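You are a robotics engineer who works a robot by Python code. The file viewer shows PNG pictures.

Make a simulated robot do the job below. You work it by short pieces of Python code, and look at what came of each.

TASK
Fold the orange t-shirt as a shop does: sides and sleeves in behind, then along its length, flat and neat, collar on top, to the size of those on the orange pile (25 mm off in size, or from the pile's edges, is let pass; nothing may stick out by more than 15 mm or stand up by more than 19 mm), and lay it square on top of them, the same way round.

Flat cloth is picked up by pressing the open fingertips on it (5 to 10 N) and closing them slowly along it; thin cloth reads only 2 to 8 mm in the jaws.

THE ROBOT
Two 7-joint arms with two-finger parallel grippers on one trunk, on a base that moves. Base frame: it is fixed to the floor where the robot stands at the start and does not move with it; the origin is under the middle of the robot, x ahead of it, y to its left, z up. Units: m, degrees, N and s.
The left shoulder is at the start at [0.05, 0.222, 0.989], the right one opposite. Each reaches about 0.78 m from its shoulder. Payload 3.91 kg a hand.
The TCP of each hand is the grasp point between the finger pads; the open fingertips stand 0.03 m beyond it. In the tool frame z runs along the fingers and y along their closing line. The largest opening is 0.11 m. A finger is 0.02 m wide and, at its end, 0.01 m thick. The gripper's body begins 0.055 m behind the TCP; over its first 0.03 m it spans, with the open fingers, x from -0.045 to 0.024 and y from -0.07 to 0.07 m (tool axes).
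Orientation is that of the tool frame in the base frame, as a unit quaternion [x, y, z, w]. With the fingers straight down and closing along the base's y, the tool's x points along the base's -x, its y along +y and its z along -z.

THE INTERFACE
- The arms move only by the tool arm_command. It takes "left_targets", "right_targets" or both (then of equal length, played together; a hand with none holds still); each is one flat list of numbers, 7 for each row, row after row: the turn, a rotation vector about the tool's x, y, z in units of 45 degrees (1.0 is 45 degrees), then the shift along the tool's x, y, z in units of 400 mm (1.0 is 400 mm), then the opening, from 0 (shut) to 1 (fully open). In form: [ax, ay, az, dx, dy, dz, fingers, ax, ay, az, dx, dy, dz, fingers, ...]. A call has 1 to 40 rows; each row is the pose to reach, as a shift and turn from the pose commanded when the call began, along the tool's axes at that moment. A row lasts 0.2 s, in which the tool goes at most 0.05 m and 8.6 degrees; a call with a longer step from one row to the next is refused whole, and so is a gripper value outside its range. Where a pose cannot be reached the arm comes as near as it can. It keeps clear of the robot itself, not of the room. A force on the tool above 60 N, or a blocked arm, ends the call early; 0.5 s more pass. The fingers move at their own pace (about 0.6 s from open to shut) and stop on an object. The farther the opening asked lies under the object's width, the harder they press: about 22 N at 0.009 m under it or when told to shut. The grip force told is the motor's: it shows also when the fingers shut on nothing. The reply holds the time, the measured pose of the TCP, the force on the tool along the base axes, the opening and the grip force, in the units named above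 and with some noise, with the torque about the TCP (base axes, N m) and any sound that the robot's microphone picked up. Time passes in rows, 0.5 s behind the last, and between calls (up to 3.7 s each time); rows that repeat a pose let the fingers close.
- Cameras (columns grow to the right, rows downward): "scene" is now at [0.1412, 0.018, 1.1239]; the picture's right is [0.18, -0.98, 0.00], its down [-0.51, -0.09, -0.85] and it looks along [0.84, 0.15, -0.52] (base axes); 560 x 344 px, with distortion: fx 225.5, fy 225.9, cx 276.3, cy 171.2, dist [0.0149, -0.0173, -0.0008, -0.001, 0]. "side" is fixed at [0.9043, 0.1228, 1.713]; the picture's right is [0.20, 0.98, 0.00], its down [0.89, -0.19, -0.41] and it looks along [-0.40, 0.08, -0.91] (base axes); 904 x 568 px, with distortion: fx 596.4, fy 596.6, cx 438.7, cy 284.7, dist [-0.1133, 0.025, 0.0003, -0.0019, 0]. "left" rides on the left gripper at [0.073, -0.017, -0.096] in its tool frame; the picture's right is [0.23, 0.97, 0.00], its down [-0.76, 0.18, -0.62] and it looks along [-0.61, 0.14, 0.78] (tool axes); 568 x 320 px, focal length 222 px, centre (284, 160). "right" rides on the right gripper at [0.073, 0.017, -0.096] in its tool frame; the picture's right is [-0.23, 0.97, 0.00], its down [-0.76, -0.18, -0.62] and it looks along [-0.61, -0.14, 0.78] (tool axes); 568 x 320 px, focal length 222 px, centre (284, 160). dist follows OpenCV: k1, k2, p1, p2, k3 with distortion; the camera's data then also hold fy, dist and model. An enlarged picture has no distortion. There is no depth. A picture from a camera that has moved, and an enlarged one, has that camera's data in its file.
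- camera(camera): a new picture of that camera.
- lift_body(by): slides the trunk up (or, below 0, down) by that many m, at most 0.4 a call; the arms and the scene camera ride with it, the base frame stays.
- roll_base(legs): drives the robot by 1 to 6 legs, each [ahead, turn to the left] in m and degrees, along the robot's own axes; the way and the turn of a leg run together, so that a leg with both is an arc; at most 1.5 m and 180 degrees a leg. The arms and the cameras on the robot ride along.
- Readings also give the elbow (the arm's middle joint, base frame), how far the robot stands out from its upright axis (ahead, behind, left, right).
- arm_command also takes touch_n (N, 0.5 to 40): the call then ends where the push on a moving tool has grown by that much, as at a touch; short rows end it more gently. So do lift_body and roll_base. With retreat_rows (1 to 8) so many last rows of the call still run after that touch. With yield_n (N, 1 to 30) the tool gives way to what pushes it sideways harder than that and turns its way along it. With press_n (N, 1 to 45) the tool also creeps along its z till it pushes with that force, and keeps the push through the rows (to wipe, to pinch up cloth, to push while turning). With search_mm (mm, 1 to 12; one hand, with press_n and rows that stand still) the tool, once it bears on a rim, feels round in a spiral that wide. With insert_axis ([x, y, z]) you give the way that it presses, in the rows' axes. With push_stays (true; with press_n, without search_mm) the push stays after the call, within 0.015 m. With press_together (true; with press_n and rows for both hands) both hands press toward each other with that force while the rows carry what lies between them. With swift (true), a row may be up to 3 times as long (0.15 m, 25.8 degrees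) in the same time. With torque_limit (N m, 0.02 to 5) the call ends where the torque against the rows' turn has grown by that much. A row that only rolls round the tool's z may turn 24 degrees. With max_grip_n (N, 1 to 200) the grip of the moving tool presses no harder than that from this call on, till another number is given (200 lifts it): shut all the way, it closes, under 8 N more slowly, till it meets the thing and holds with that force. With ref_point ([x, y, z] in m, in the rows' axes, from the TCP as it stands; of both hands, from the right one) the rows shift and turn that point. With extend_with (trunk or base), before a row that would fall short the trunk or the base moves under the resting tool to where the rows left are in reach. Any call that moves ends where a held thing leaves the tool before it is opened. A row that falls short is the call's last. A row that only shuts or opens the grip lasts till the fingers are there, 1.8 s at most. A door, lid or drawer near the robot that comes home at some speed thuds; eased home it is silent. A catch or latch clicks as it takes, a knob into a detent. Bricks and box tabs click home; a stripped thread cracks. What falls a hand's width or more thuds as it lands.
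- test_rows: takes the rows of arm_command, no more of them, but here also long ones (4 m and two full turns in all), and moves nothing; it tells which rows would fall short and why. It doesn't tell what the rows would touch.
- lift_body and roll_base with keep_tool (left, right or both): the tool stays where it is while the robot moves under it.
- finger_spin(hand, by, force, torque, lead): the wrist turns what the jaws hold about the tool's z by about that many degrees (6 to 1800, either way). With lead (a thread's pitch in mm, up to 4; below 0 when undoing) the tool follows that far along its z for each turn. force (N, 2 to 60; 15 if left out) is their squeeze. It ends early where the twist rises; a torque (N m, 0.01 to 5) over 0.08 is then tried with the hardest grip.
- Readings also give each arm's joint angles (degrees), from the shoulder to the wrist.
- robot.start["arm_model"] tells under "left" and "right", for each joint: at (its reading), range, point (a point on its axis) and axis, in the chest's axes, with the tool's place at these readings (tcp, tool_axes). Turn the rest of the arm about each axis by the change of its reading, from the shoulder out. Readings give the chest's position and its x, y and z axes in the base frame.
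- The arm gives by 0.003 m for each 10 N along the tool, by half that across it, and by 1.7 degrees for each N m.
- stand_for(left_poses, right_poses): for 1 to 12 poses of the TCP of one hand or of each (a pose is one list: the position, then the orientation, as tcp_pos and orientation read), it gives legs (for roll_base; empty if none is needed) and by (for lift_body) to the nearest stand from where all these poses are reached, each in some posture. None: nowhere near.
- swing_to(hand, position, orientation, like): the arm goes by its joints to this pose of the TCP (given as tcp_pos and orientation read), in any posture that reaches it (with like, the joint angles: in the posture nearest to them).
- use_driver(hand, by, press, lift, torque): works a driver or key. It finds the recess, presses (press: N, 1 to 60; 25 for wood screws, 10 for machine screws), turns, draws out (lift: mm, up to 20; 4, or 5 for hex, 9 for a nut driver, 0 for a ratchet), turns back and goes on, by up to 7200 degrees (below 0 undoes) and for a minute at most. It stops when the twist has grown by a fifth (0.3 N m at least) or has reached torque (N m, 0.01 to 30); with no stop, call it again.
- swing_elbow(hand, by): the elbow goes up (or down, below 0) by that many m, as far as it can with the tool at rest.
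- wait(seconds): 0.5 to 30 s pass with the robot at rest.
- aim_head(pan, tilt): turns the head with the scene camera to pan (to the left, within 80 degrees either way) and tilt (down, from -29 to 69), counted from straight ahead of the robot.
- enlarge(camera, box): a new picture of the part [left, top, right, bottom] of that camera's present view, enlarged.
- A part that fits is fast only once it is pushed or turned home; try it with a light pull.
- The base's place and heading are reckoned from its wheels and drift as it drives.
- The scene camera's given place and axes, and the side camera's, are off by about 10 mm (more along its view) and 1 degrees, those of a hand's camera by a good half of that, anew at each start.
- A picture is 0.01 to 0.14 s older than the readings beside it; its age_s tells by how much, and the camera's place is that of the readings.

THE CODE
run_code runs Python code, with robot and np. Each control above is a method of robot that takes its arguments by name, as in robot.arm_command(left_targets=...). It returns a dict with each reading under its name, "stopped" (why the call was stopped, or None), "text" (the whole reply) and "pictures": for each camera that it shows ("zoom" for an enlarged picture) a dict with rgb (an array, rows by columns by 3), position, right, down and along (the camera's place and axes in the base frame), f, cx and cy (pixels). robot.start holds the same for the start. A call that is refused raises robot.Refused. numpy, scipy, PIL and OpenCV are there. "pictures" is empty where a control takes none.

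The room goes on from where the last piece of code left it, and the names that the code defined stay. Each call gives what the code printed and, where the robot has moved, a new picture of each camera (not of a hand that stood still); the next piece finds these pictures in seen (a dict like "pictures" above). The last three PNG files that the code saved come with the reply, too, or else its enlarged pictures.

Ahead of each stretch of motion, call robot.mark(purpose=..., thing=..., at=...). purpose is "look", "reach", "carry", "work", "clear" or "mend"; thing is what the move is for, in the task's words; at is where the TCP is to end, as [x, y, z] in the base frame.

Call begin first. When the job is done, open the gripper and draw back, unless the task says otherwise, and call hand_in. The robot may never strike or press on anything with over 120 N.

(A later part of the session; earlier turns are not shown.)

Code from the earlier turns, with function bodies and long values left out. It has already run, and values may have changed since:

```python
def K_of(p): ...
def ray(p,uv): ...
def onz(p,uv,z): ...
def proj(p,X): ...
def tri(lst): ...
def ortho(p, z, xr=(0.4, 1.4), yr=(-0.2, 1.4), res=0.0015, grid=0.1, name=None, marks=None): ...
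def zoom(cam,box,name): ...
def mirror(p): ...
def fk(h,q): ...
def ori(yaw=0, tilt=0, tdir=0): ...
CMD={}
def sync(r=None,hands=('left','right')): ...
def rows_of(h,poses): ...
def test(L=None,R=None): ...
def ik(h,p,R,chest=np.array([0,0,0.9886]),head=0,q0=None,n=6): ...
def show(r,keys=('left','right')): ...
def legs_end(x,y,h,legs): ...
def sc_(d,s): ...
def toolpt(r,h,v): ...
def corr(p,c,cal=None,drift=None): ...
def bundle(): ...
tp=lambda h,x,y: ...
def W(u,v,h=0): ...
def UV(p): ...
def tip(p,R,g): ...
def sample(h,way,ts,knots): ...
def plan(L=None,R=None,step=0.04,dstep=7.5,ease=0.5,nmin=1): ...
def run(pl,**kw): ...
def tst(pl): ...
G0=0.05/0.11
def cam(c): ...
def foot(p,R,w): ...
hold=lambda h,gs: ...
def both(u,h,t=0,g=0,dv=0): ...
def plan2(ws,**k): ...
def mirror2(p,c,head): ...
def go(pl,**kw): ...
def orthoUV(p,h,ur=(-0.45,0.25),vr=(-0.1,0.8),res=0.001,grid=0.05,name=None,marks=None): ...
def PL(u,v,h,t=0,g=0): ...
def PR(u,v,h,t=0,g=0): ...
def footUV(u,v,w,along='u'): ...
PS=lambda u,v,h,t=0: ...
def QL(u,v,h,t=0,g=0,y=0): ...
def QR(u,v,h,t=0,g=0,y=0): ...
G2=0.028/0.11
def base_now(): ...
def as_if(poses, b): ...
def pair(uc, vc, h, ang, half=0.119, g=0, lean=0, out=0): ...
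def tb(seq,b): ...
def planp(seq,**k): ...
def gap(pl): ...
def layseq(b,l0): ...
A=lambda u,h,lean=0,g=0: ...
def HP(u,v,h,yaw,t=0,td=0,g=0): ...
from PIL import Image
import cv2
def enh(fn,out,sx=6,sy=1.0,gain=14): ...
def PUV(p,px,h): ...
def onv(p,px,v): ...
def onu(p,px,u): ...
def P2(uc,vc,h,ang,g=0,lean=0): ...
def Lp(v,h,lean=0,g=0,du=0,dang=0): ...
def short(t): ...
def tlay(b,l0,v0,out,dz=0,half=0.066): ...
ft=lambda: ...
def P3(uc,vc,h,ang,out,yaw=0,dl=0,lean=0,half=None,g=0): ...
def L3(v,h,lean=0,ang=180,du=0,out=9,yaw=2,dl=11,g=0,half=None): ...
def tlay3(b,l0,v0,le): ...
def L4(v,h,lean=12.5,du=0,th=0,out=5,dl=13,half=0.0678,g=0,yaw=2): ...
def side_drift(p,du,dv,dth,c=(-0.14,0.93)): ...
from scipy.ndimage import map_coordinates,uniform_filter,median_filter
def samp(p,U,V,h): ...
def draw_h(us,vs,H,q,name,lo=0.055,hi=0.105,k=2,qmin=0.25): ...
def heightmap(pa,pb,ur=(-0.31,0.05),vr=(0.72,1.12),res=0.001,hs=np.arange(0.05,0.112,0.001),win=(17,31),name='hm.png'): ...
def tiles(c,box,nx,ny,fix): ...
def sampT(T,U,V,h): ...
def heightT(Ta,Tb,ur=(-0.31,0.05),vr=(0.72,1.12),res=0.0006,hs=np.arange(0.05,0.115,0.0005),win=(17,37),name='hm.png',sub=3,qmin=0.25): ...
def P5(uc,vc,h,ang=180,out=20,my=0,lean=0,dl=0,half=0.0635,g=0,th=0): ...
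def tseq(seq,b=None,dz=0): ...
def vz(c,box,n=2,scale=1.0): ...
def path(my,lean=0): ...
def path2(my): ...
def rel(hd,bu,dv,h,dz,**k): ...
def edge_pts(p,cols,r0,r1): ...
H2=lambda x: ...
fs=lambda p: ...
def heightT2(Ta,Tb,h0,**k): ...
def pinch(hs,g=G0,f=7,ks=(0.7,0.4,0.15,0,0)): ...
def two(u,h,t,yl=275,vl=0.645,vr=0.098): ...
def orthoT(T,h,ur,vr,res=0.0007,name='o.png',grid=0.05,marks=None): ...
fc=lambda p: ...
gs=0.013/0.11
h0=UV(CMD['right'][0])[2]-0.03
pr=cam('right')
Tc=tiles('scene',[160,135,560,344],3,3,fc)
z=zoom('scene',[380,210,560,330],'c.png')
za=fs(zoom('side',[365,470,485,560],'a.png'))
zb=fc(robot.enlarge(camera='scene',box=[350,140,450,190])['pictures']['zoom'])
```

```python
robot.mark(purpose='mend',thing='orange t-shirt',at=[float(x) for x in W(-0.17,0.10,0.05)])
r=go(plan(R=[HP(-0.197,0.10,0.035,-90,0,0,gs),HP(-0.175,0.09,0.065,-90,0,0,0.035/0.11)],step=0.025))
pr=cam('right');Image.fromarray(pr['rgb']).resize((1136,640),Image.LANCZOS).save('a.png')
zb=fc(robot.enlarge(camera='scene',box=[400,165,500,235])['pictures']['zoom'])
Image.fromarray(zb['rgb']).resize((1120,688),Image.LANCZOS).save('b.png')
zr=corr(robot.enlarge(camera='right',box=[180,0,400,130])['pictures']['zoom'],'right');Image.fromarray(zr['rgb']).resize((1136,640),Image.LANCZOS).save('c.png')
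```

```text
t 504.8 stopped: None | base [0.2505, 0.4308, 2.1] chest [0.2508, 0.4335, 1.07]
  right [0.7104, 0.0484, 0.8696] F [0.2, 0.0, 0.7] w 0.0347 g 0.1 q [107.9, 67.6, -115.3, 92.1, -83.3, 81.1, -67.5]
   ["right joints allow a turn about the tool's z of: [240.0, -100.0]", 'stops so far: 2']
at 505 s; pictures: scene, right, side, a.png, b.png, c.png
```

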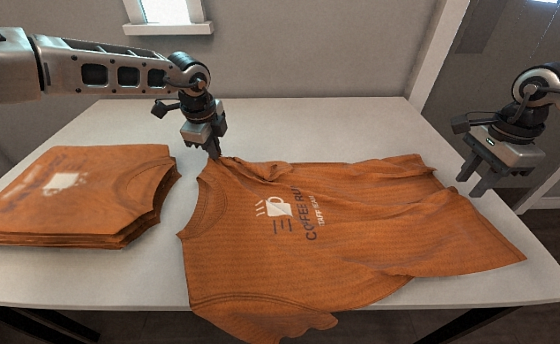

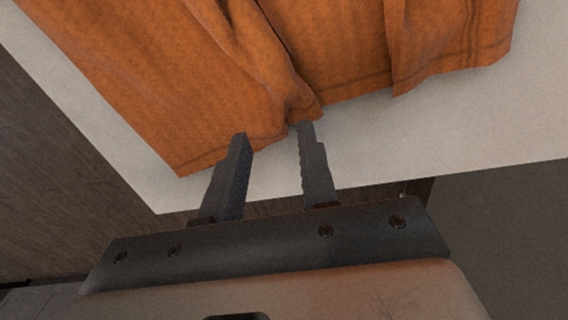

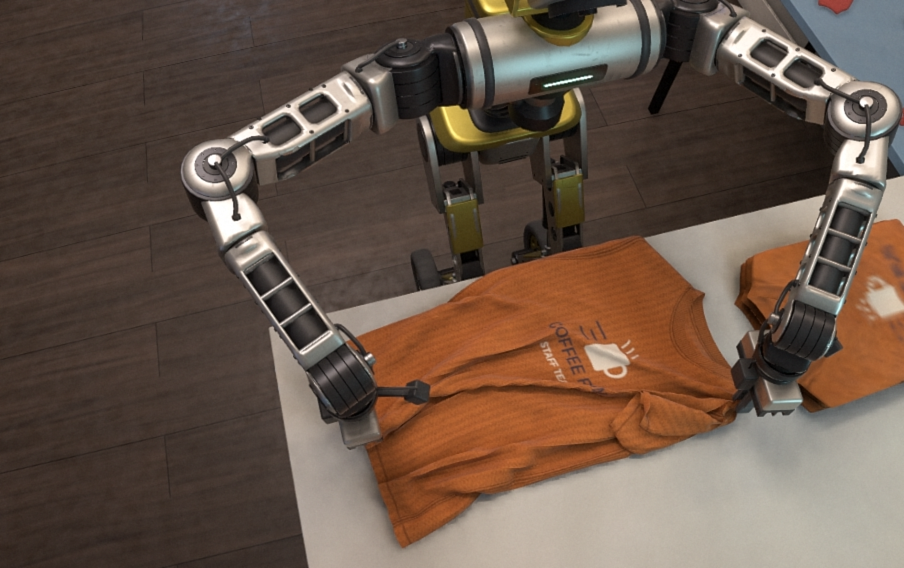

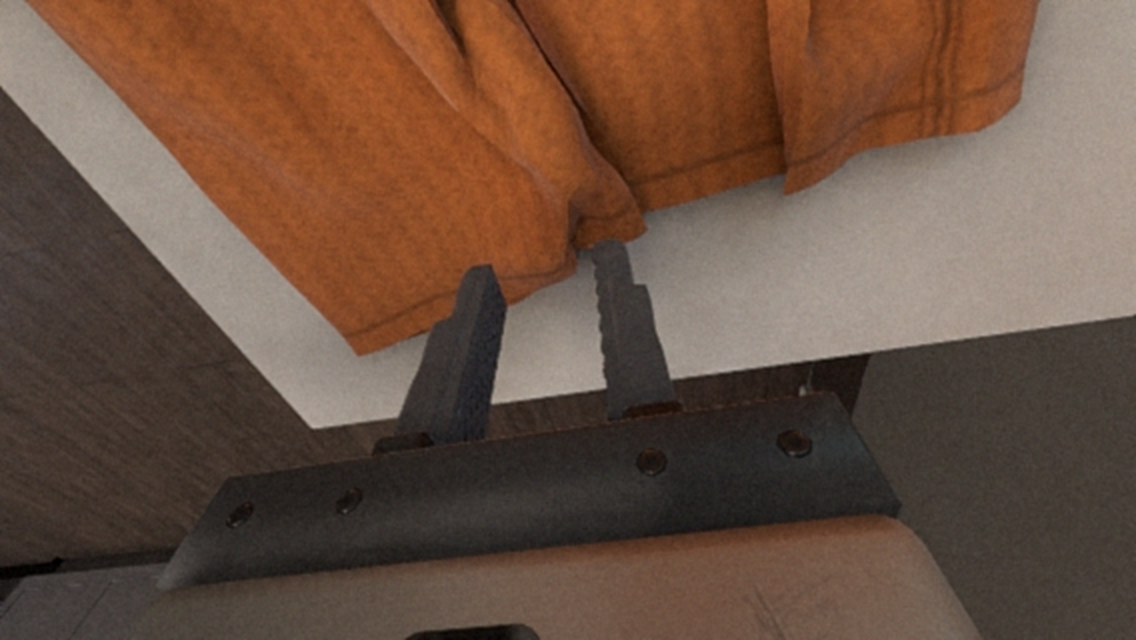

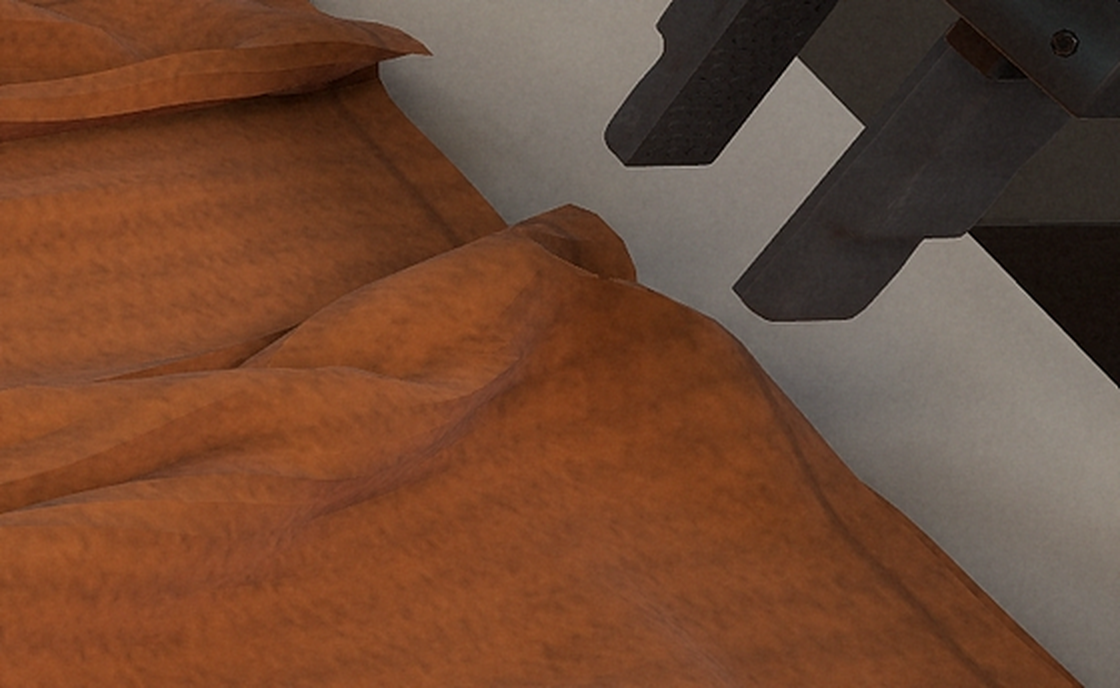

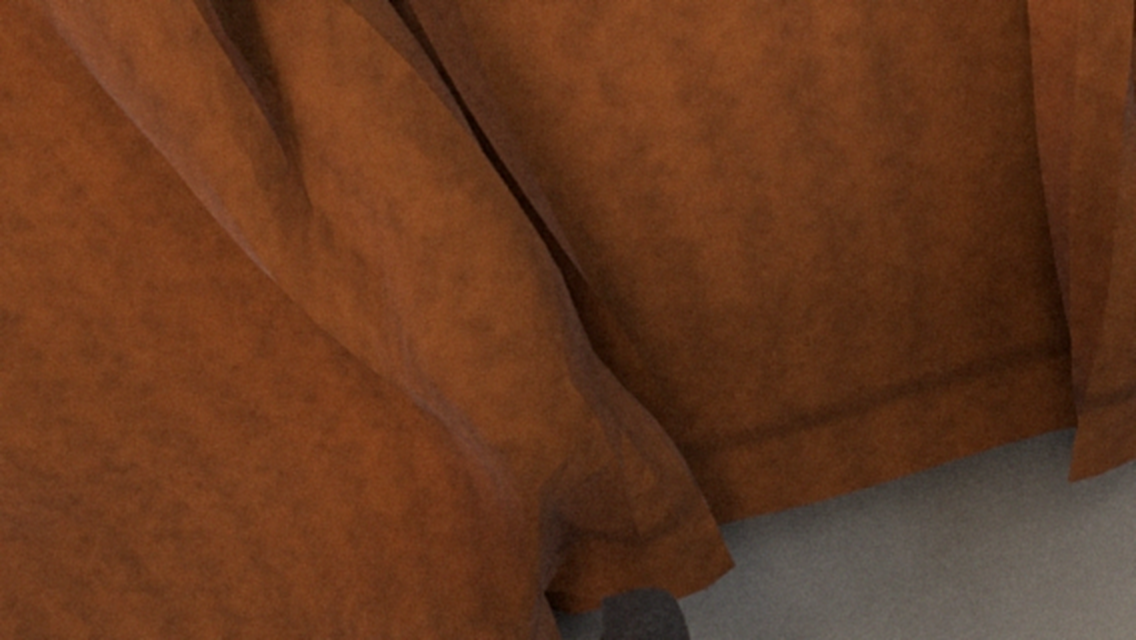

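```python
X,e=tri([(zb,H2((570,205))),(zr,H2((733,567)))]);print(np.round(UV(X),4),e)
X,e=tri([(zb,H2((431,55))),(zr,H2((1071,481)))]);print(np.round(UV(X),4),e)
X,e=tri([(zb,H2((720,325))),(pr,H2((572,275)))]);print(np.round(UV(X),4),e)
def stereo(Ta,Tb,ur,vr,h0=0.0,res=0.0004,win=(25,25)):
    us=np.arange(ur[1],ur[0],-res);vs=np.arange(vr[1],vr[0],-res);U,V=np.meshgrid(us,vs,indexing='ij');C=[];hs=np.arange(h0,h0+0.05,0.0005)
    def f(a):
        a=cv2.GaussianBlur(a,(0,0),1.5);return np.clip(a-cv2.GaussianBlur(a,(0,0),6),-.04,.04)
    bl=lambda a: cv2.blur(a,(win[1],win[0]))
    for h in hs:
        (a,oa),(b,ob)=sampT(Ta,U,V,h),sampT(Tb,U,V,h);a=f(a);b=f(b)
        C.append(np.where(oa&ob,bl(a*b)/np.sqrt(np.maximum(bl(a*a)*bl(b*b),1e-14)),0))
    C=uniform_filter(np.array(C,np.float32),(2,5,5));H=hs[C.argmax(0)];q=C.max(0)
    print('      ',' '.join(f'{v:5.3f}' for v in vs[12::25]))
    for i in range(6,len(us),13): print(f'{us[i]:.3f}',' '.join((f'{H[i,j]*1000:5.0f}' if q[i,j]>0.3 else '    .') for j in range(12,len(vs),25)))
stereo([zb],[zr],(-0.215,-0.125),(0.07,0.17))
```

```text
[-0.137   0.0792  0.0227] [np.float64(0.0004), np.float64(0.0004)]
[-0.0801  0.0805  0.0195] [np.float64(0.0002), np.float64(0.0002)]
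[-0.1729  0.0636  0.0202] [np.float64(0.0012), np.float64(0.0012)]
       0.165 0.155 0.145 0.135 0.125 0.115 0.105 0.095 0.085 0.075
-0.127     .     0     2     2     2     2     2    23    49    17
-0.133     .    50     2     2     2     2     2    27    42    23
-0.138     .    50     2     2     2     1     3     0    42    24
-0.143     .    24     2    18    42     2    22     0    42    24
-0.148     .     2    22    20    26    24    22    12    37    18
-0.153     .     2    34    22    25    25    38    12    38     7
-0.159     .     5    48    22    26     2    40    20    38     .
-0.164     .    44    10    22    28    36    10    20     0    10
-0.169     .    20    18    32    34    36    35    48     1    11
-0.174    14    26    30    31    33    12    34    18    35    11
-0.179    28    28    46    26     9    12    16    18     0    11
-0.185    29    16    25    25    23    22    26    47     0     7
-0.190    10    12    44    24    20    20     7     8    35     7
-0.195    28    45    28    25    18     4     5     8    14    15
-0.200    30    46    20    20    44     3     4     6    14    12
-0.205    14    22    46    30     3     3     3     6     9    12
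-0.211     7    44    18     3     3     2     3    42     5     .
at 505 s; pictures: none, as the robot has not moved
```

```python
g1=0.035/0.11
a=plan(R=[HP(-0.169,0.116,0.045,-90,0,0,g1),HP(-0.169,0.119,0.0235,-90,0,0,g1)],step=0.02)['right']
a+=[HP(-0.169,0.119,0.0235,-90,0,0,g) for g in(0.1,0,0)]
r=go({'right':a})
r=go(plan(R=[HP(-0.172,0.115,0.07,-90,0,0,0),HP(-0.178,0.112,0.125,-90,0,0,0)],step=0.02))
zb=fc(robot.enlarge(camera='scene',box=[380,130,560,310])['pictures']['zoom'])
Image.fromarray(zb['rgb']).resize((1120,688),Image.LANCZOS).save('b.png')
```

```text
t 511.8 stopped: None | base [0.2505, 0.4308, 2.1] chest [0.2508, 0.4335, 1.0703]
  right [0.7159, 0.0774, 0.8279] F [0.5, 0.9, -0.2] w 0.0043 g 21.9 q [103.8, 63.1, -118.6, 92.6, -84.1, 73.7, -62.8]
   ["right joints allow a turn about the tool's z of: [230.0, -110.0]", 'stops so far: 2']
t 513.4 stopped: None | base [0.2505, 0.4308, 2.1] chest [0.2508, 0.4335, 1.0703]
  right [0.7068, 0.0708, 0.9295] F [0.9, -1.4, -1.7] w 0.0043 g 21.6 q [114.2, 66.3, -112.2, 94.5, -80.4, 89.4, -63.7]
   ["right joints allow a turn about the tool's z of: [230.0, -100.0]", 'stops so far: 2']
at 513 s; pictures: scene, right, side, b.png
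```

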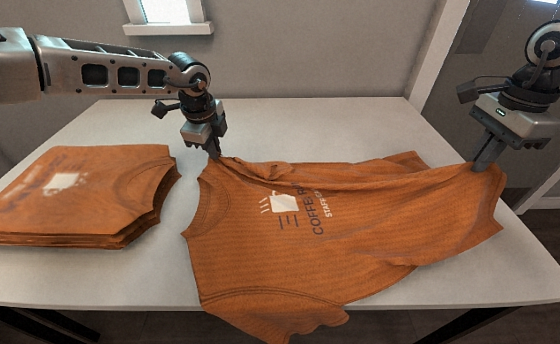

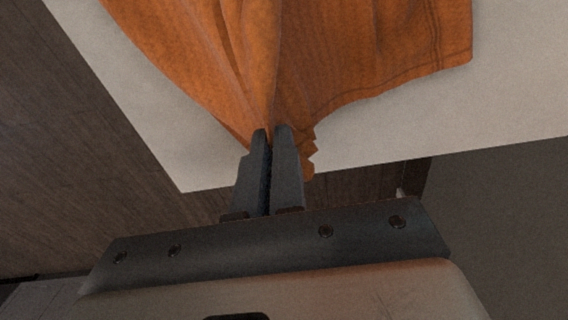

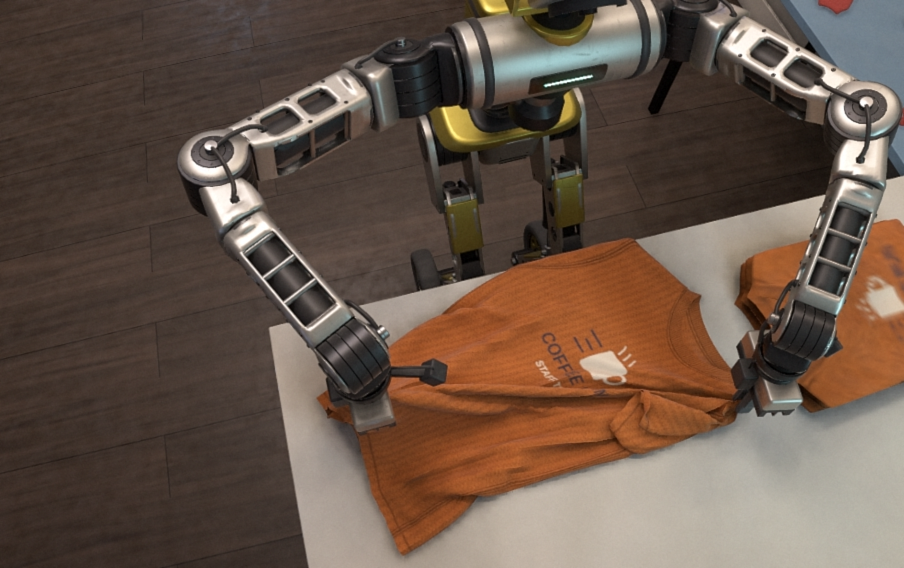

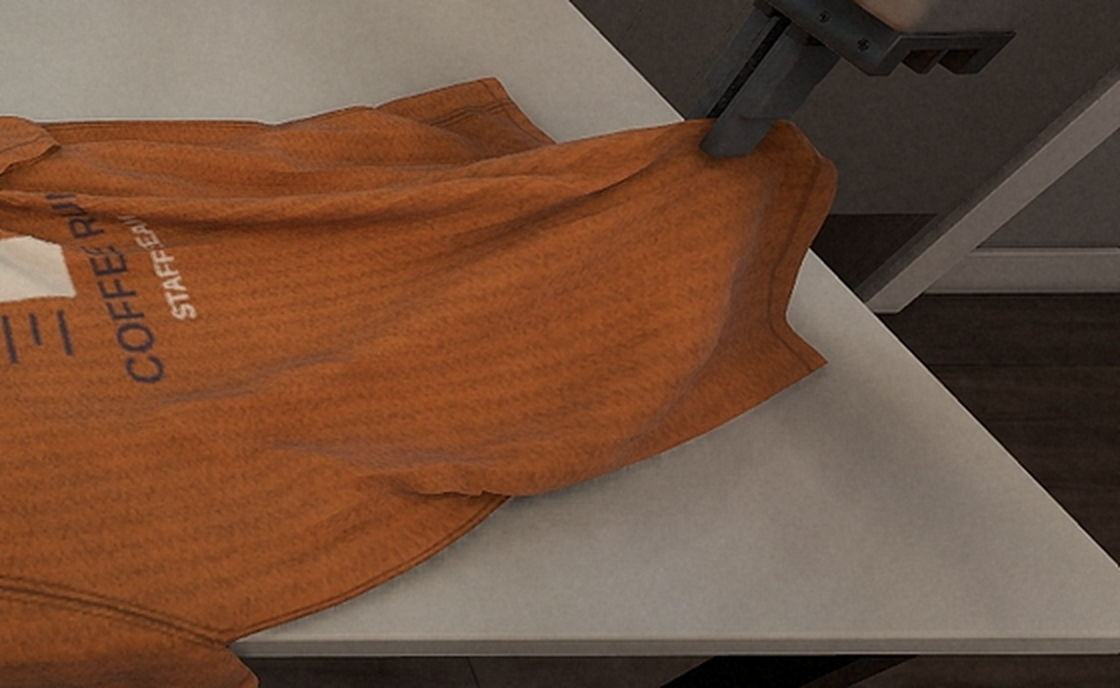

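```python
robot.mark(purpose='mend',thing='orange t-shirt',at=[float(x) for x in W(-0.15,0.10,0.05)])
L=[HP(-0.036,0.645,0.045,255,12,0,0),HP(-0.03,0.645,0.032,255,12,0,0)];R=[HP(-0.175,0.105,0.06,-90,0,0,0),HP(-0.145,0.098,0.02,-90,0,0,0)]
pl=plan(L,R,step=0.025)
for h in pl: pl[h]+=[(pl[h][-1][0],pl[h][-1][1],G2)]*2
r=go(pl)
robot.mark(purpose='reach',thing='orange t-shirt',at=[float(x) for x in W(-0.29,0.64,0.04)])
L=[HP(-0.042,0.645,0.085,257,10,0,G2),HP(-0.17,0.64,0.095,265,4,0,G0),HP(-0.285,0.64,0.065,270,0,0,G0)]
R=[HP(-0.148,0.095,0.06,-90,0,0,G2),HP(-0.17,0.085,0.07,-90,0,0,G0),HP(-0.195,0.075,0.065,-90,0,0,G0)]
r=go(plan(L,R,step=0.04))
Tc=tiles('scene',[130,135,560,344],3,3,fc);orthoT(Tc,0.006,(-0.45,0.05),(-0.05,0.78),name='a.png')
pL=cam('left');pr=cam('right')
orthoT([pL],0.006,(-0.40,-0.18),(0.52,0.74),res=0.0003,grid=0.02,name='b.png');orthoT([pr],0.006,(-0.34,-0.10),(0.0,0.22),res=0.0003,grid=0.02,name='c.png')
```

```text
t 515.7 stopped: None | base [0.2505, 0.4308, 2.1] chest [0.2508, 0.4335, 1.0706]
  left [0.8332, 0.6071, 0.8383] F [-0.8, -1.6, 0.8] w 0.0281 g 0.0 q [102.2, 21.7, -122.2, 69.2, -77.0, 60.1, 118.8]
  right [0.7402, 0.0576, 0.8242] F [0.7, 0.5, 0.7] w 0.0281 g 0.0 q [101.3, 60.1, -117.2, 83.4, -81.9, 73.7, -69.1]
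   ["left joints allow a turn about the tool's z of: [290.0, -60.0]", "right joints allow a turn about the tool's z of: [240.0, -100.0]", 'stops so far: 2']
t 518.2 stopped: None | base [0.2505, 0.4308, 2.1] chest [0.2509, 0.4334, 1.0711]
  left [0.5834, 0.5942, 0.8721] F [1.4, 0.7, 0.8] w 0.0498 g 0.1 q [121.2, 39.6, -126.8, 127.2, -79.3, 64.0, 167.3]
  right [0.6915, 0.0333, 0.8694] F [1.5, 0.0, 0.9] w 0.0505 g 0.0 q [108.6, 72.3, -115.2, 95.3, -84.9, 82.1, -68.5]
   ["left joints allow a turn about the tool's z of: [340.0, -10.0]", "right joints allow a turn about the tool's z of: [240.0, -100.0]", 'stops so far: 2']
at 518 s; pictures: scene, right, left, side, a.png, b.png, c.png
```

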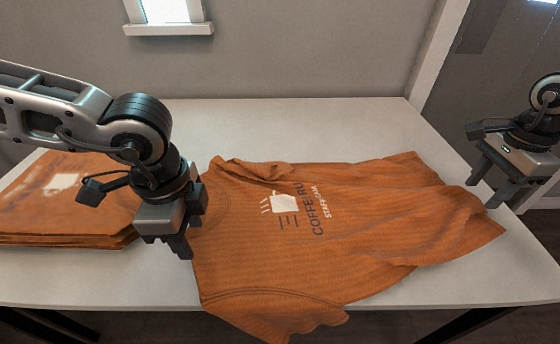

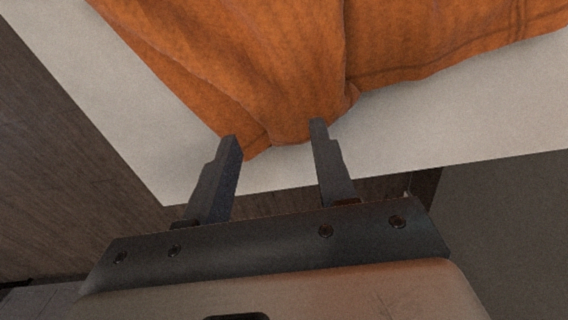

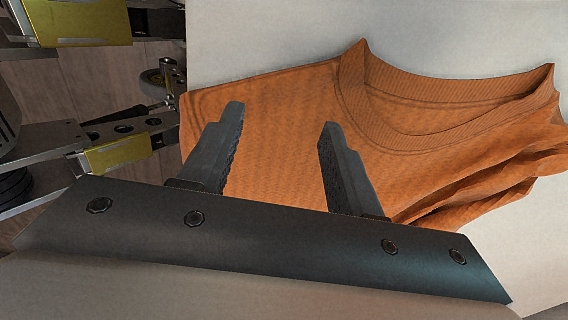

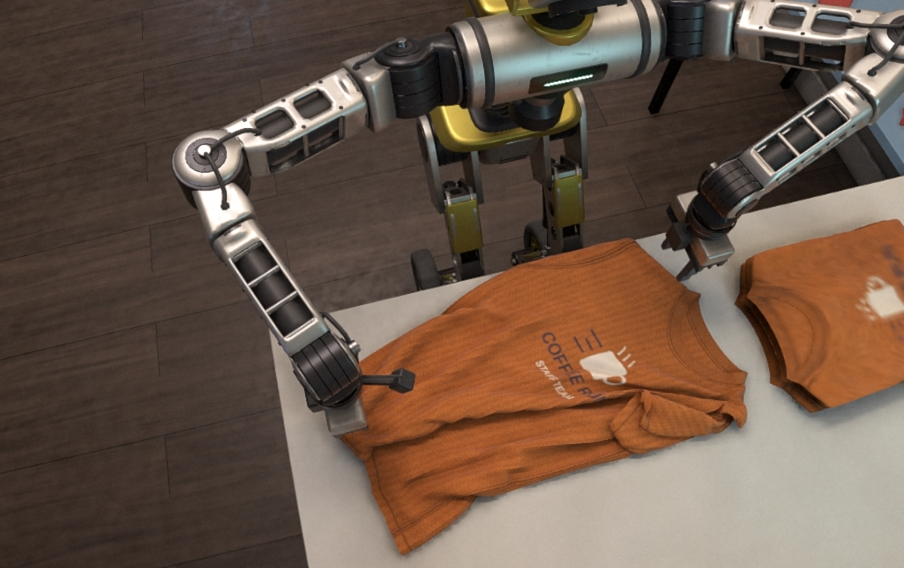

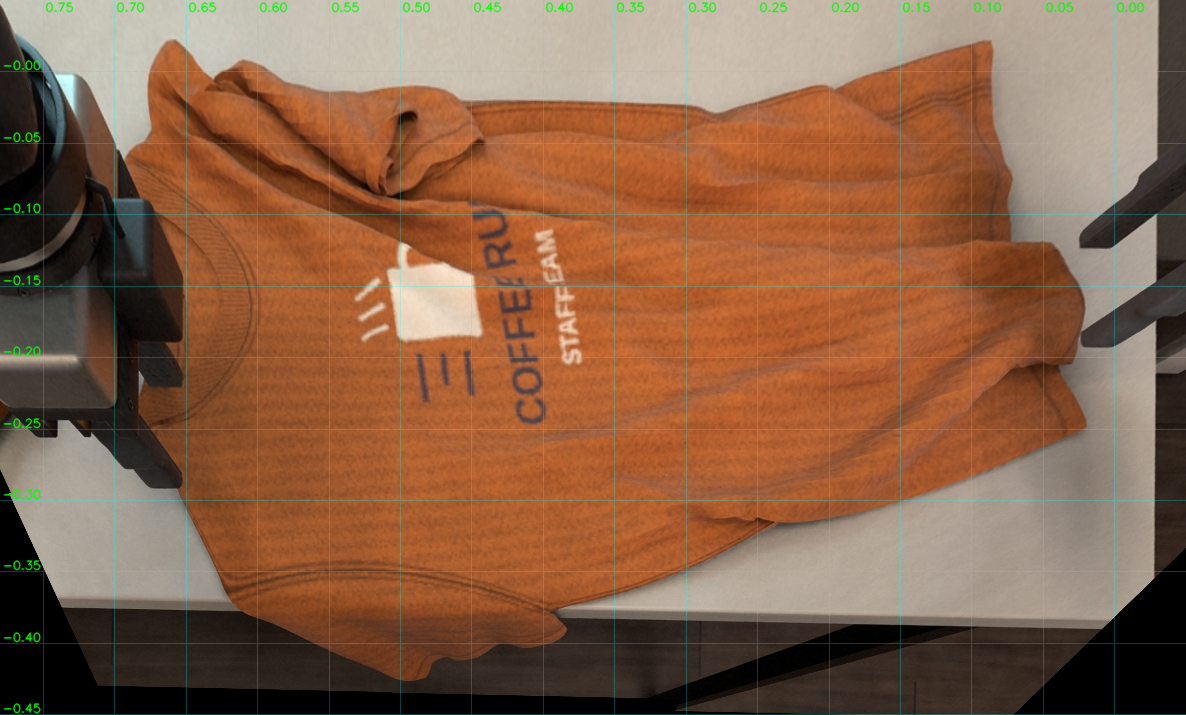

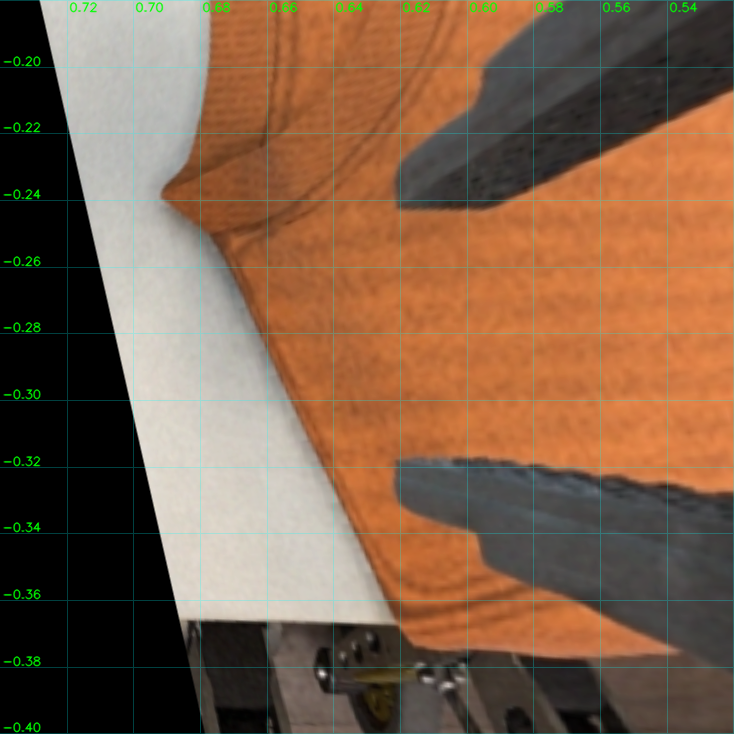

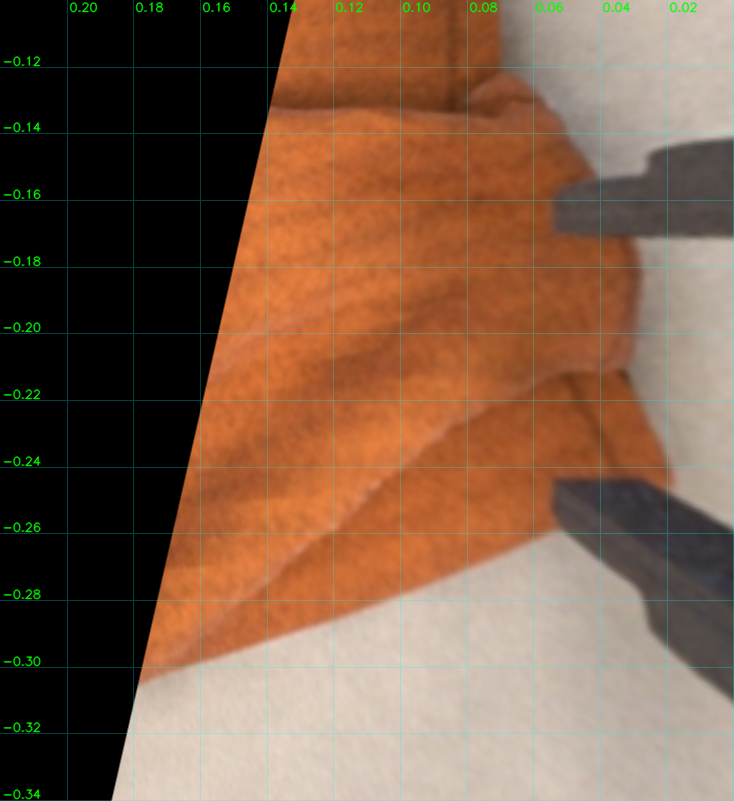

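```python
robot.mark(purpose='mend',thing='orange t-shirt',at=[float(x) for x in W(-0.338,0.05,0.036)])
r=go(plan(R=[HP(-0.232,0.058,0.04,-90,0,0,gs),HP(-0.238,0.053,0.0085,-90,0,0,gs)],step=0.02))
r=run({'right':hold('right',[gs]*4)},press_n=5);ft()
h0=UV(CMD['right'][0])[2]-0.03
pl=plan(R=[HP(-0.338,0.045,h0,-90,0,0,gs)],step=0.022);r=go(pl)
r=go(plan(R=[HP(-0.335,0.045,0.03,-90,0,0,gs),HP(-0.29,0.05,0.055,-90,0,0,G0),HP(-0.25,0.052,0.055,-90,0,0,G0)],step=0.03))
Tc=tiles('scene',[130,135,560,344],3,3,fc);orthoT(Tc,0.006,(-0.45,0.05),(-0.05,0.78),name='a.png')
pr=cam('right');orthoT([pr],0.006,(-0.38,-0.12),(-0.02,0.20),res=0.0003,grid=0.02,name='c.png')
def CL(u,h,t,yl,vl=0.64,vr=0.03): return [HP(u,vl,h,yl,t,0,0),HP(u,vr,h,-90,t,0,0)]
for yl in(270,90):
    print(yl,tseq([CL(-0.29,0.09,0,yl)]),tseq([CL(-0.29,0.09,0,yl),CL(-0.30,0.32,25,yl),CL(-0.31,0.535,55,yl)]),tseq([CL(-0.29,0.09,0,yl),CL(-0.43,0.535,45,yl),CL(-0.435,0.315,25,yl),CL(-0.2,0.278,22,yl),CL(0.004,0.268,43,yl),CL(-0.17,0.155,22,yl),CL(-0.32,0.017,15,yl)],(-0.72,0.488,0)))
```

```text
t 519.6 stopped: None | base [0.2505, 0.4308, 2.1] chest [0.2507, 0.4336, 1.0712]
  right [0.6485, 0.0099, 0.8132] F [-0.6, 0.5, 3.1] w 0.0132 g 0.0 q [103.1, 80.7, -117.6, 101.1, -90.6, 75.2, -69.9]
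   ["right joints allow a turn about the tool's z of: [240.0, -100.0]", 'stops so far: 2']
t 520.7 stopped: None | base [0.2505, 0.4308, 2.1] chest [0.2506, 0.4337, 1.0711]
  right [0.6484, 0.01, 0.813] F [-0.5, 0.4, 4.5] w 0.0132 g 0.0 q [103.0, 80.7, -117.5, 101.1, -90.6, 75.2, -69.8]
  synced right [-0.0011  0.0001 -0.0025]
   ["right joints allow a turn about the tool's z of: [240.0, -100.0]", 'stops so far: 2']
[array([-0.285,  0.64 ,  0.065]), array([-0.2392,  0.0532,  0.006 ])]
t 522.2 stopped: None | base [0.2505, 0.4308, 2.1] chest [0.2508, 0.4337, 1.0692]
  right [0.551, -0.001, 0.8129] F [1.7, -0.6, 2.9] w 0.0132 g 0.0 q [103.3, 101.7, -115.0, 119.3, -98.2, 80.8, -71.0]
   ["right joints allow a turn about the tool's z of: [240.0, -100.0]", 'stops so far: 2']
t 523.5 stopped: None | base [0.2505, 0.4308, 2.1] chest [0.2508, 0.4335, 1.0693]
  right [0.6378, 0.0082, 0.8608] F [0.0, 0.6, -0.6] w 0.0502 g 0.0 q [103.5, 84.7, -107.9, 104.8, -89.8, 85.3, -69.9]
   ["right joints allow a turn about the tool's z of: [240.0, -100.0]", 'stops so far: 2']
270 OK OK r 2, 3, 5 joint 1, 6 at its end 
90 OK l 3 the arm would meet the l 3, 4 the arm would meet the; r 2, 3, 5 joint 1, 6 at its end
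at 524 s; pictures: scene, right, side, a.png, c.png
```

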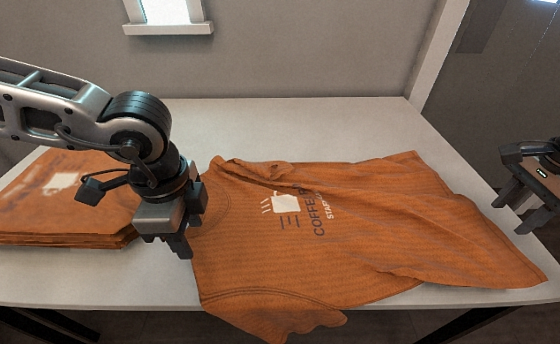

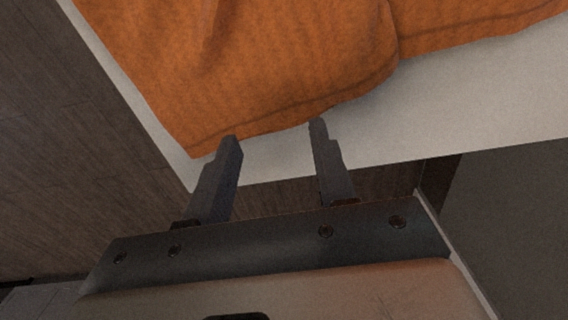

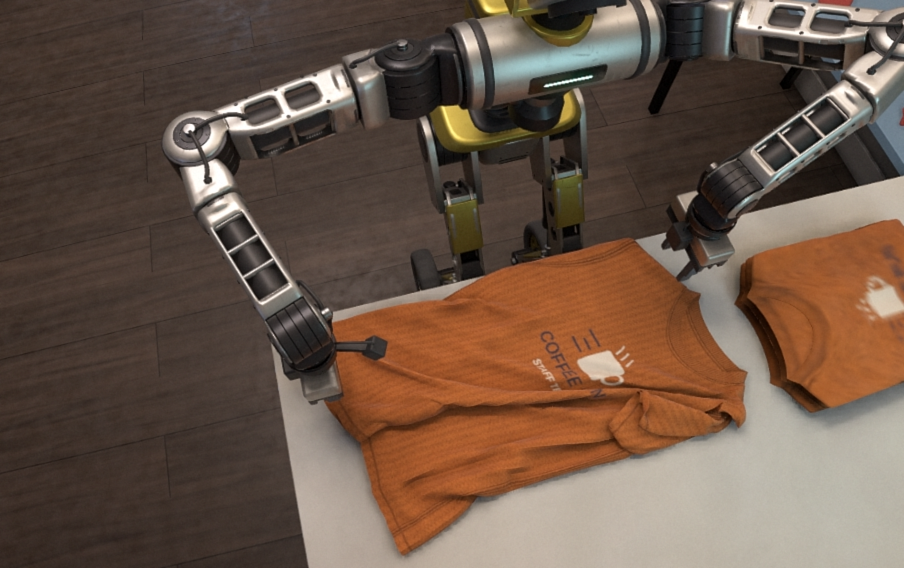

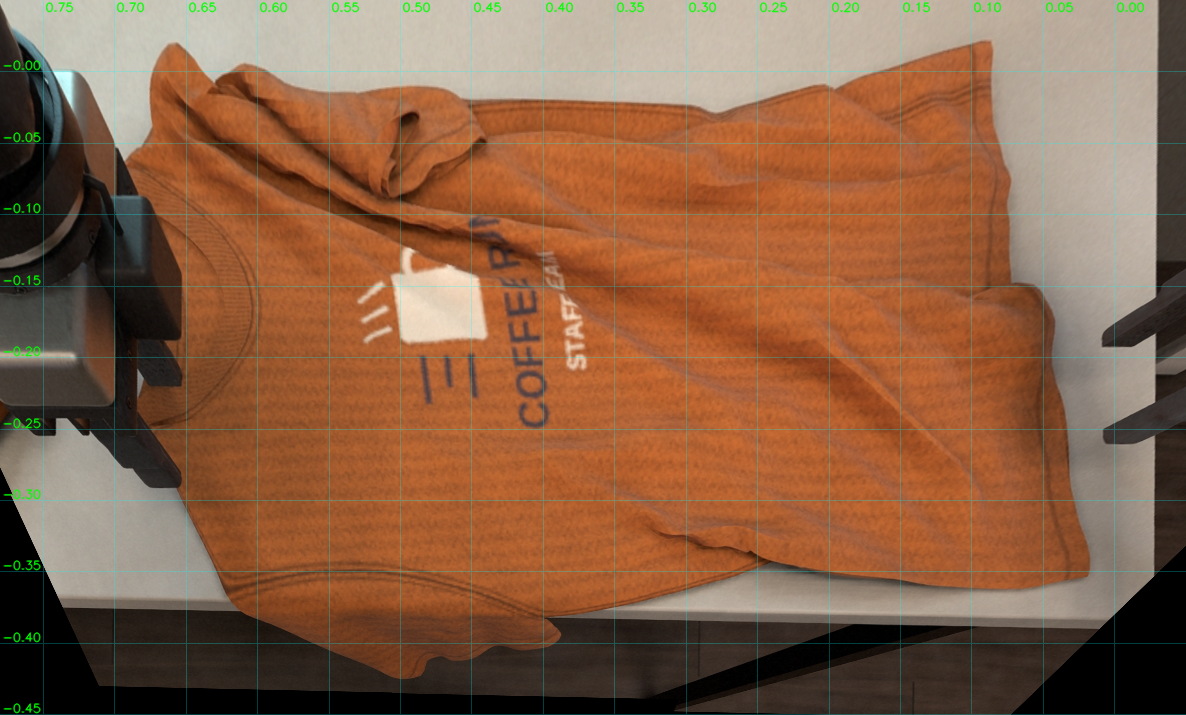

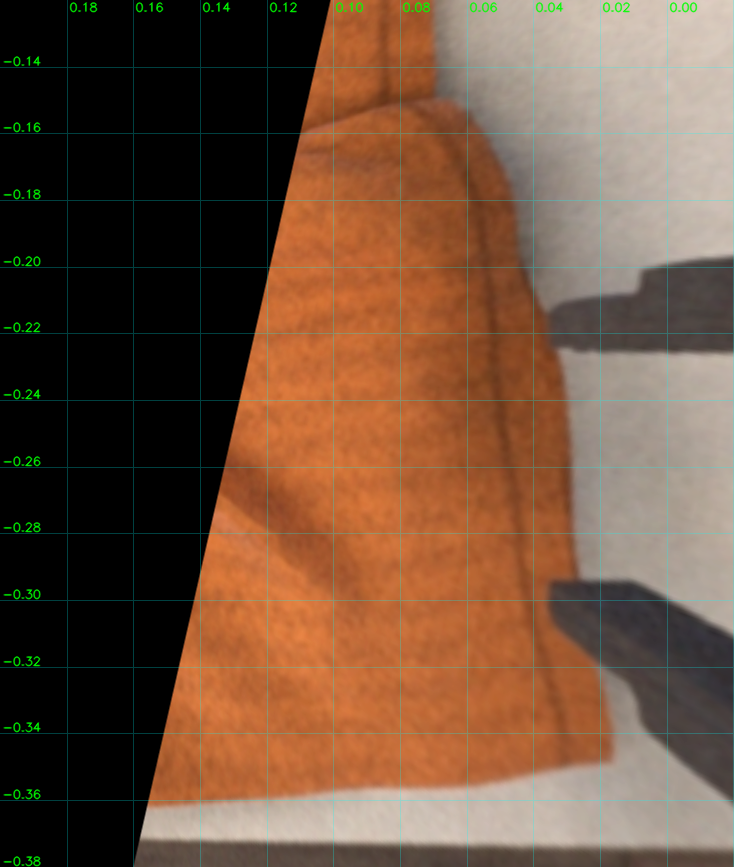

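```python
def CL(u,h,t,yl=270,vl=0.655,vr=0.04,du=0): return [HP(u,vl,h,yl,t,0,0),HP(u+du,vr,h,-90,t,0,0)]
print(tseq([CL(-0.28,0.09,0),CL(-0.30,0.25,12),CL(-0.315,0.36,20)]))
print(tseq([CL(-0.28,0.09,0),CL(-0.315,0.36,20),CL(-0.30,0.29,18),CL(-0.2,0.278,18),CL(-0.06,0.27,24),CL(0.004,0.268,30),CL(-0.002,0.234,30),CL(-0.087,0.202,25),CL(-0.17,0.155,20),CL(-0.205,0.12,18),CL(-0.28,0.075,15),CL(-0.32,0.017,15),CL(-0.36,0.03,8)]))
```

```text
OK
l 12, 13 joint 4, 7 at its end
at 524 s; pictures: scene, side
```

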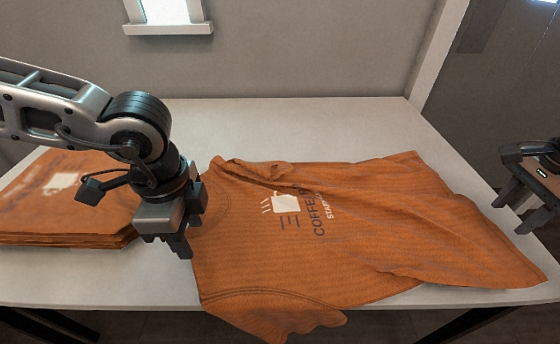

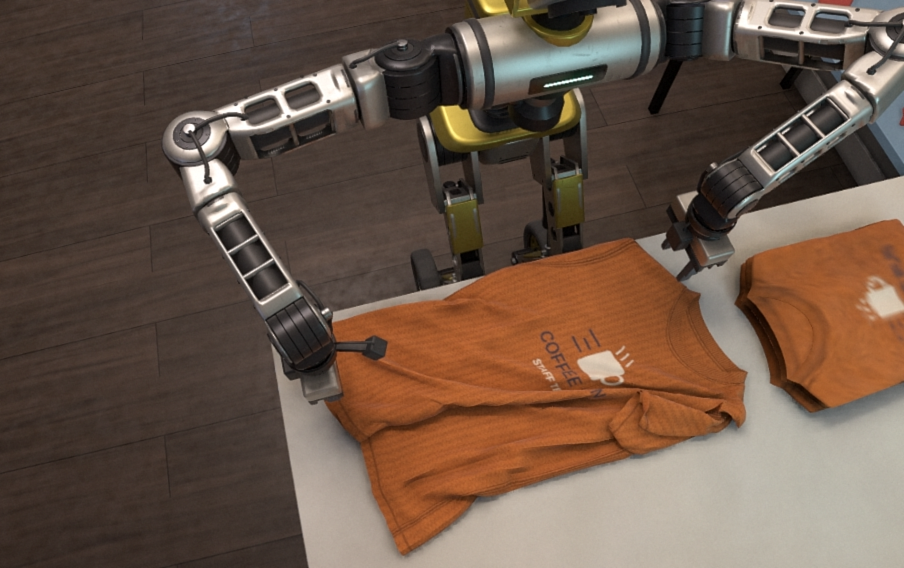

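```python
for bu in(-0.655,-0.67):
    print(bu,tseq([CL(-0.30,0.29,18),CL(-0.2,0.278,18),CL(-0.06,0.27,28),CL(0.004,0.268,38),CL(-0.002,0.234,37),CL(-0.087,0.202,27),CL(-0.17,0.155,20),CL(-0.205,0.12,18),CL(-0.28,0.075,15),CL(-0.32,0.017,13),CL(-0.355,0.03,6)],(bu,0.488,0)))
robot.mark(purpose='reach',thing='orange t-shirt',at=[float(x) for x in W(-0.29,0.633,0.036)])
r=go(plan([HP(-0.289,0.634,0.035,270,0,0,G0),HP(-0.290,0.633,0.0095,270,0,0,G0)],[HP(-0.25,0.062,0.035,-90,0,0,G0),HP(-0.25,0.064,0.0095,-90,0,0,G0)],step=0.022))
r=pinch(['left','right'],ks=(0.75,0.5,0.25,0,0,0));ft()
```

```text
-0.655 OK
-0.67 OK
t 525.2 stopped: None | base [0.2505, 0.4308, 2.1] chest [0.2508, 0.4335, 1.07]
  left [0.5794, 0.5872, 0.8168] F [1.0, -1.0, 0.9] w 0.0498 g 0.2 q [121.6, 29.0, -139.9, 126.2, -83.8, 48.4, 172.3]
  right [0.6373, 0.0203, 0.8162] F [0.8, -0.2, -0.8] w 0.0502 g 0.0 q [98.0, 82.8, -110.9, 105.3, -92.4, 77.2, -67.2]
   ["left joints allow a turn about the tool's z of: [340.0, 0.0]", "right joints allow a turn about the tool's z of: [230.0, -100.0]", 'stops so far: 2']
t 526.4 stopped: None | base [0.2505, 0.4308, 2.1] chest [0.2501, 0.4338, 1.0702]
  left [0.5793, 0.5872, 0.8122] F [0.9, -0.5, 6.2] w 0.0502 g 0.2 q [120.8, 28.7, -140.2, 125.9, -84.8, 47.9, 172.9]
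  right [0.6375, 0.0204, 0.8128] F [-0.1, 0.4, 6.6] w 0.0502 g 0.1 q [97.4, 82.5, -111.0, 105.0, -92.6, 76.5, -67.2]
  synced left [-0.001  -0.0009 -0.0043]
  synced right [ 0.0003 -0.0002 -0.0037]
   ["left joints allow a turn about the tool's z of: [340.0, 0.0]", "right joints allow a turn about the tool's z of: [240.0, -100.0]", 'stops so far: 2']
[array([-0.291 ,  0.6321,  0.0052]), array([-0.2496,  0.0638,  0.0058])]
t 533.4 stopped: None | base [0.2505, 0.4308, 2.1] chest [0.2501, 0.4338, 1.0701]
  left [0.5792, 0.5867, 0.8123] F [-0.5, 0.5, 8.0] w 0.005 g 6.3 q [121.2, 28.0, -140.6, 126.0, -84.8, 47.4, 173.5]
  right [0.6383, 0.0209, 0.8129] F [2.0, -1.0, 6.9] w 0.005 g 6.2 q [97.2, 82.4, -110.8, 105.1, -92.9, 76.5, -67.0]
  synced left [-0.0001 -0.0005  0.0001]
  synced right [0.0008 0.0005 0.0001]
   ["left joints allow a turn about the tool's z of: [340.0, 0.0]", "right joints allow a turn about the tool's z of: [240.0, -100.0]", 'stops so far: 2']
[array([-0.291 ,  0.6317,  0.0053]), array([-0.2488,  0.0642,  0.0059])]
at 533 s; pictures: scene, right, left, side
```

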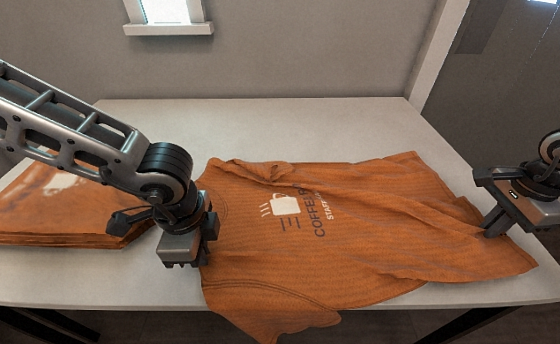

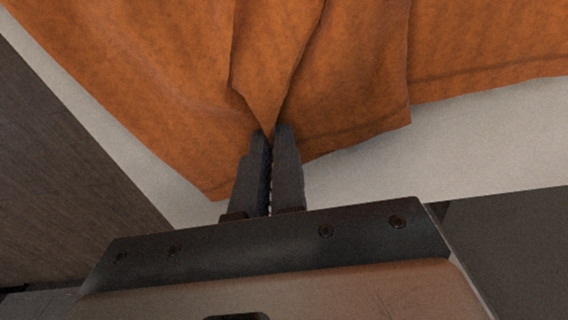

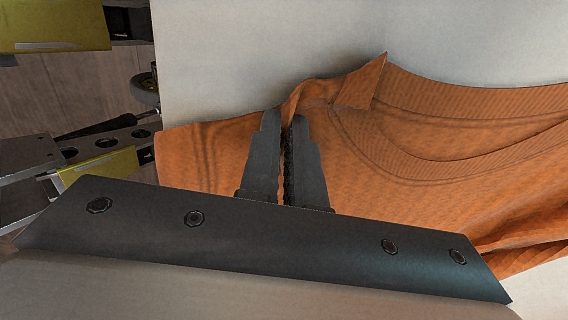

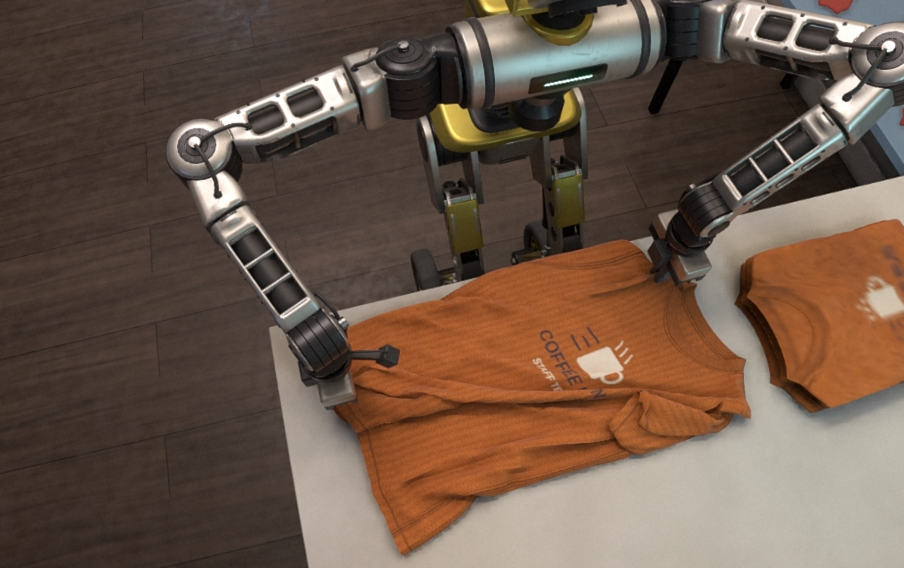

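```python
robot.mark(purpose='work',thing='orange t-shirt',at=[float(x) for x in W(-0.48,0.648,0.39)])
ws=[CL(-0.285,0.06,0,vl=0.635,vr=0.06,du=0.035),CL(-0.295,0.22,10,vl=0.643,vr=0.055,du=0.01),CL(-0.31,0.36,20,vl=0.648,vr=0.05,du=-0.008)]
r=go(planp(ws,step=0.04))
if r and not r['stopped']:
    r=robot.roll_base(legs=[[-0.17,0]]);show(r);sync(r);print(base_now());ft()
z2=fs(zoom('side',[220,0,780,300],'b.png'))
```

```text
t 537.9 stopped: None | base [0.2505, 0.4308, 2.1] chest [0.2509, 0.4335, 1.0704]
  left [0.5513, 0.6038, 1.1634] F [0.6, -3.8, 0.0] w 0.0043 g 5.8 q [158.5, 45.8, -106.0, 117.5, -51.3, 92.8, 157.7]
  right [0.5597, 0.0038, 1.1624] F [-0.4, 1.2, -1.4] w 0.005 g 4.8 q [34.9, 114.9, 3.1, 104.2, -61.5, 101.7, -75.8]
   ["left joints allow a turn about the tool's z of: [340.0, -20.0]", "right joints allow a turn about the tool's z of: [270.0, -100.0]", 'stops so far: 2']
t 539.6 stopped: None | base [0.0793, 0.4291, 1.8] chest [0.0788, 0.4285, 1.0704]
  left [0.3797, 0.5986, 1.1627] F [-0.2, -2.9, -0.3] w 0.0043 g 5.4 q [158.4, 45.8, -106.1, 117.5, -51.4, 92.7, 157.8]
  right [0.3877, -0.0014, 1.162] F [1.0, -0.4, -0.6] w 0.005 g 5.0 q [34.9, 114.8, 3.0, 104.2, -61.5, 101.6, -75.8]
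[-0.7961  0.4883  0.1   ]
[array([-0.4802,  0.6492,  0.3574]), array([-0.49  ,  0.0494,  0.3567])]
at 540 s; pictures: scene, right, left, side, b.png
```

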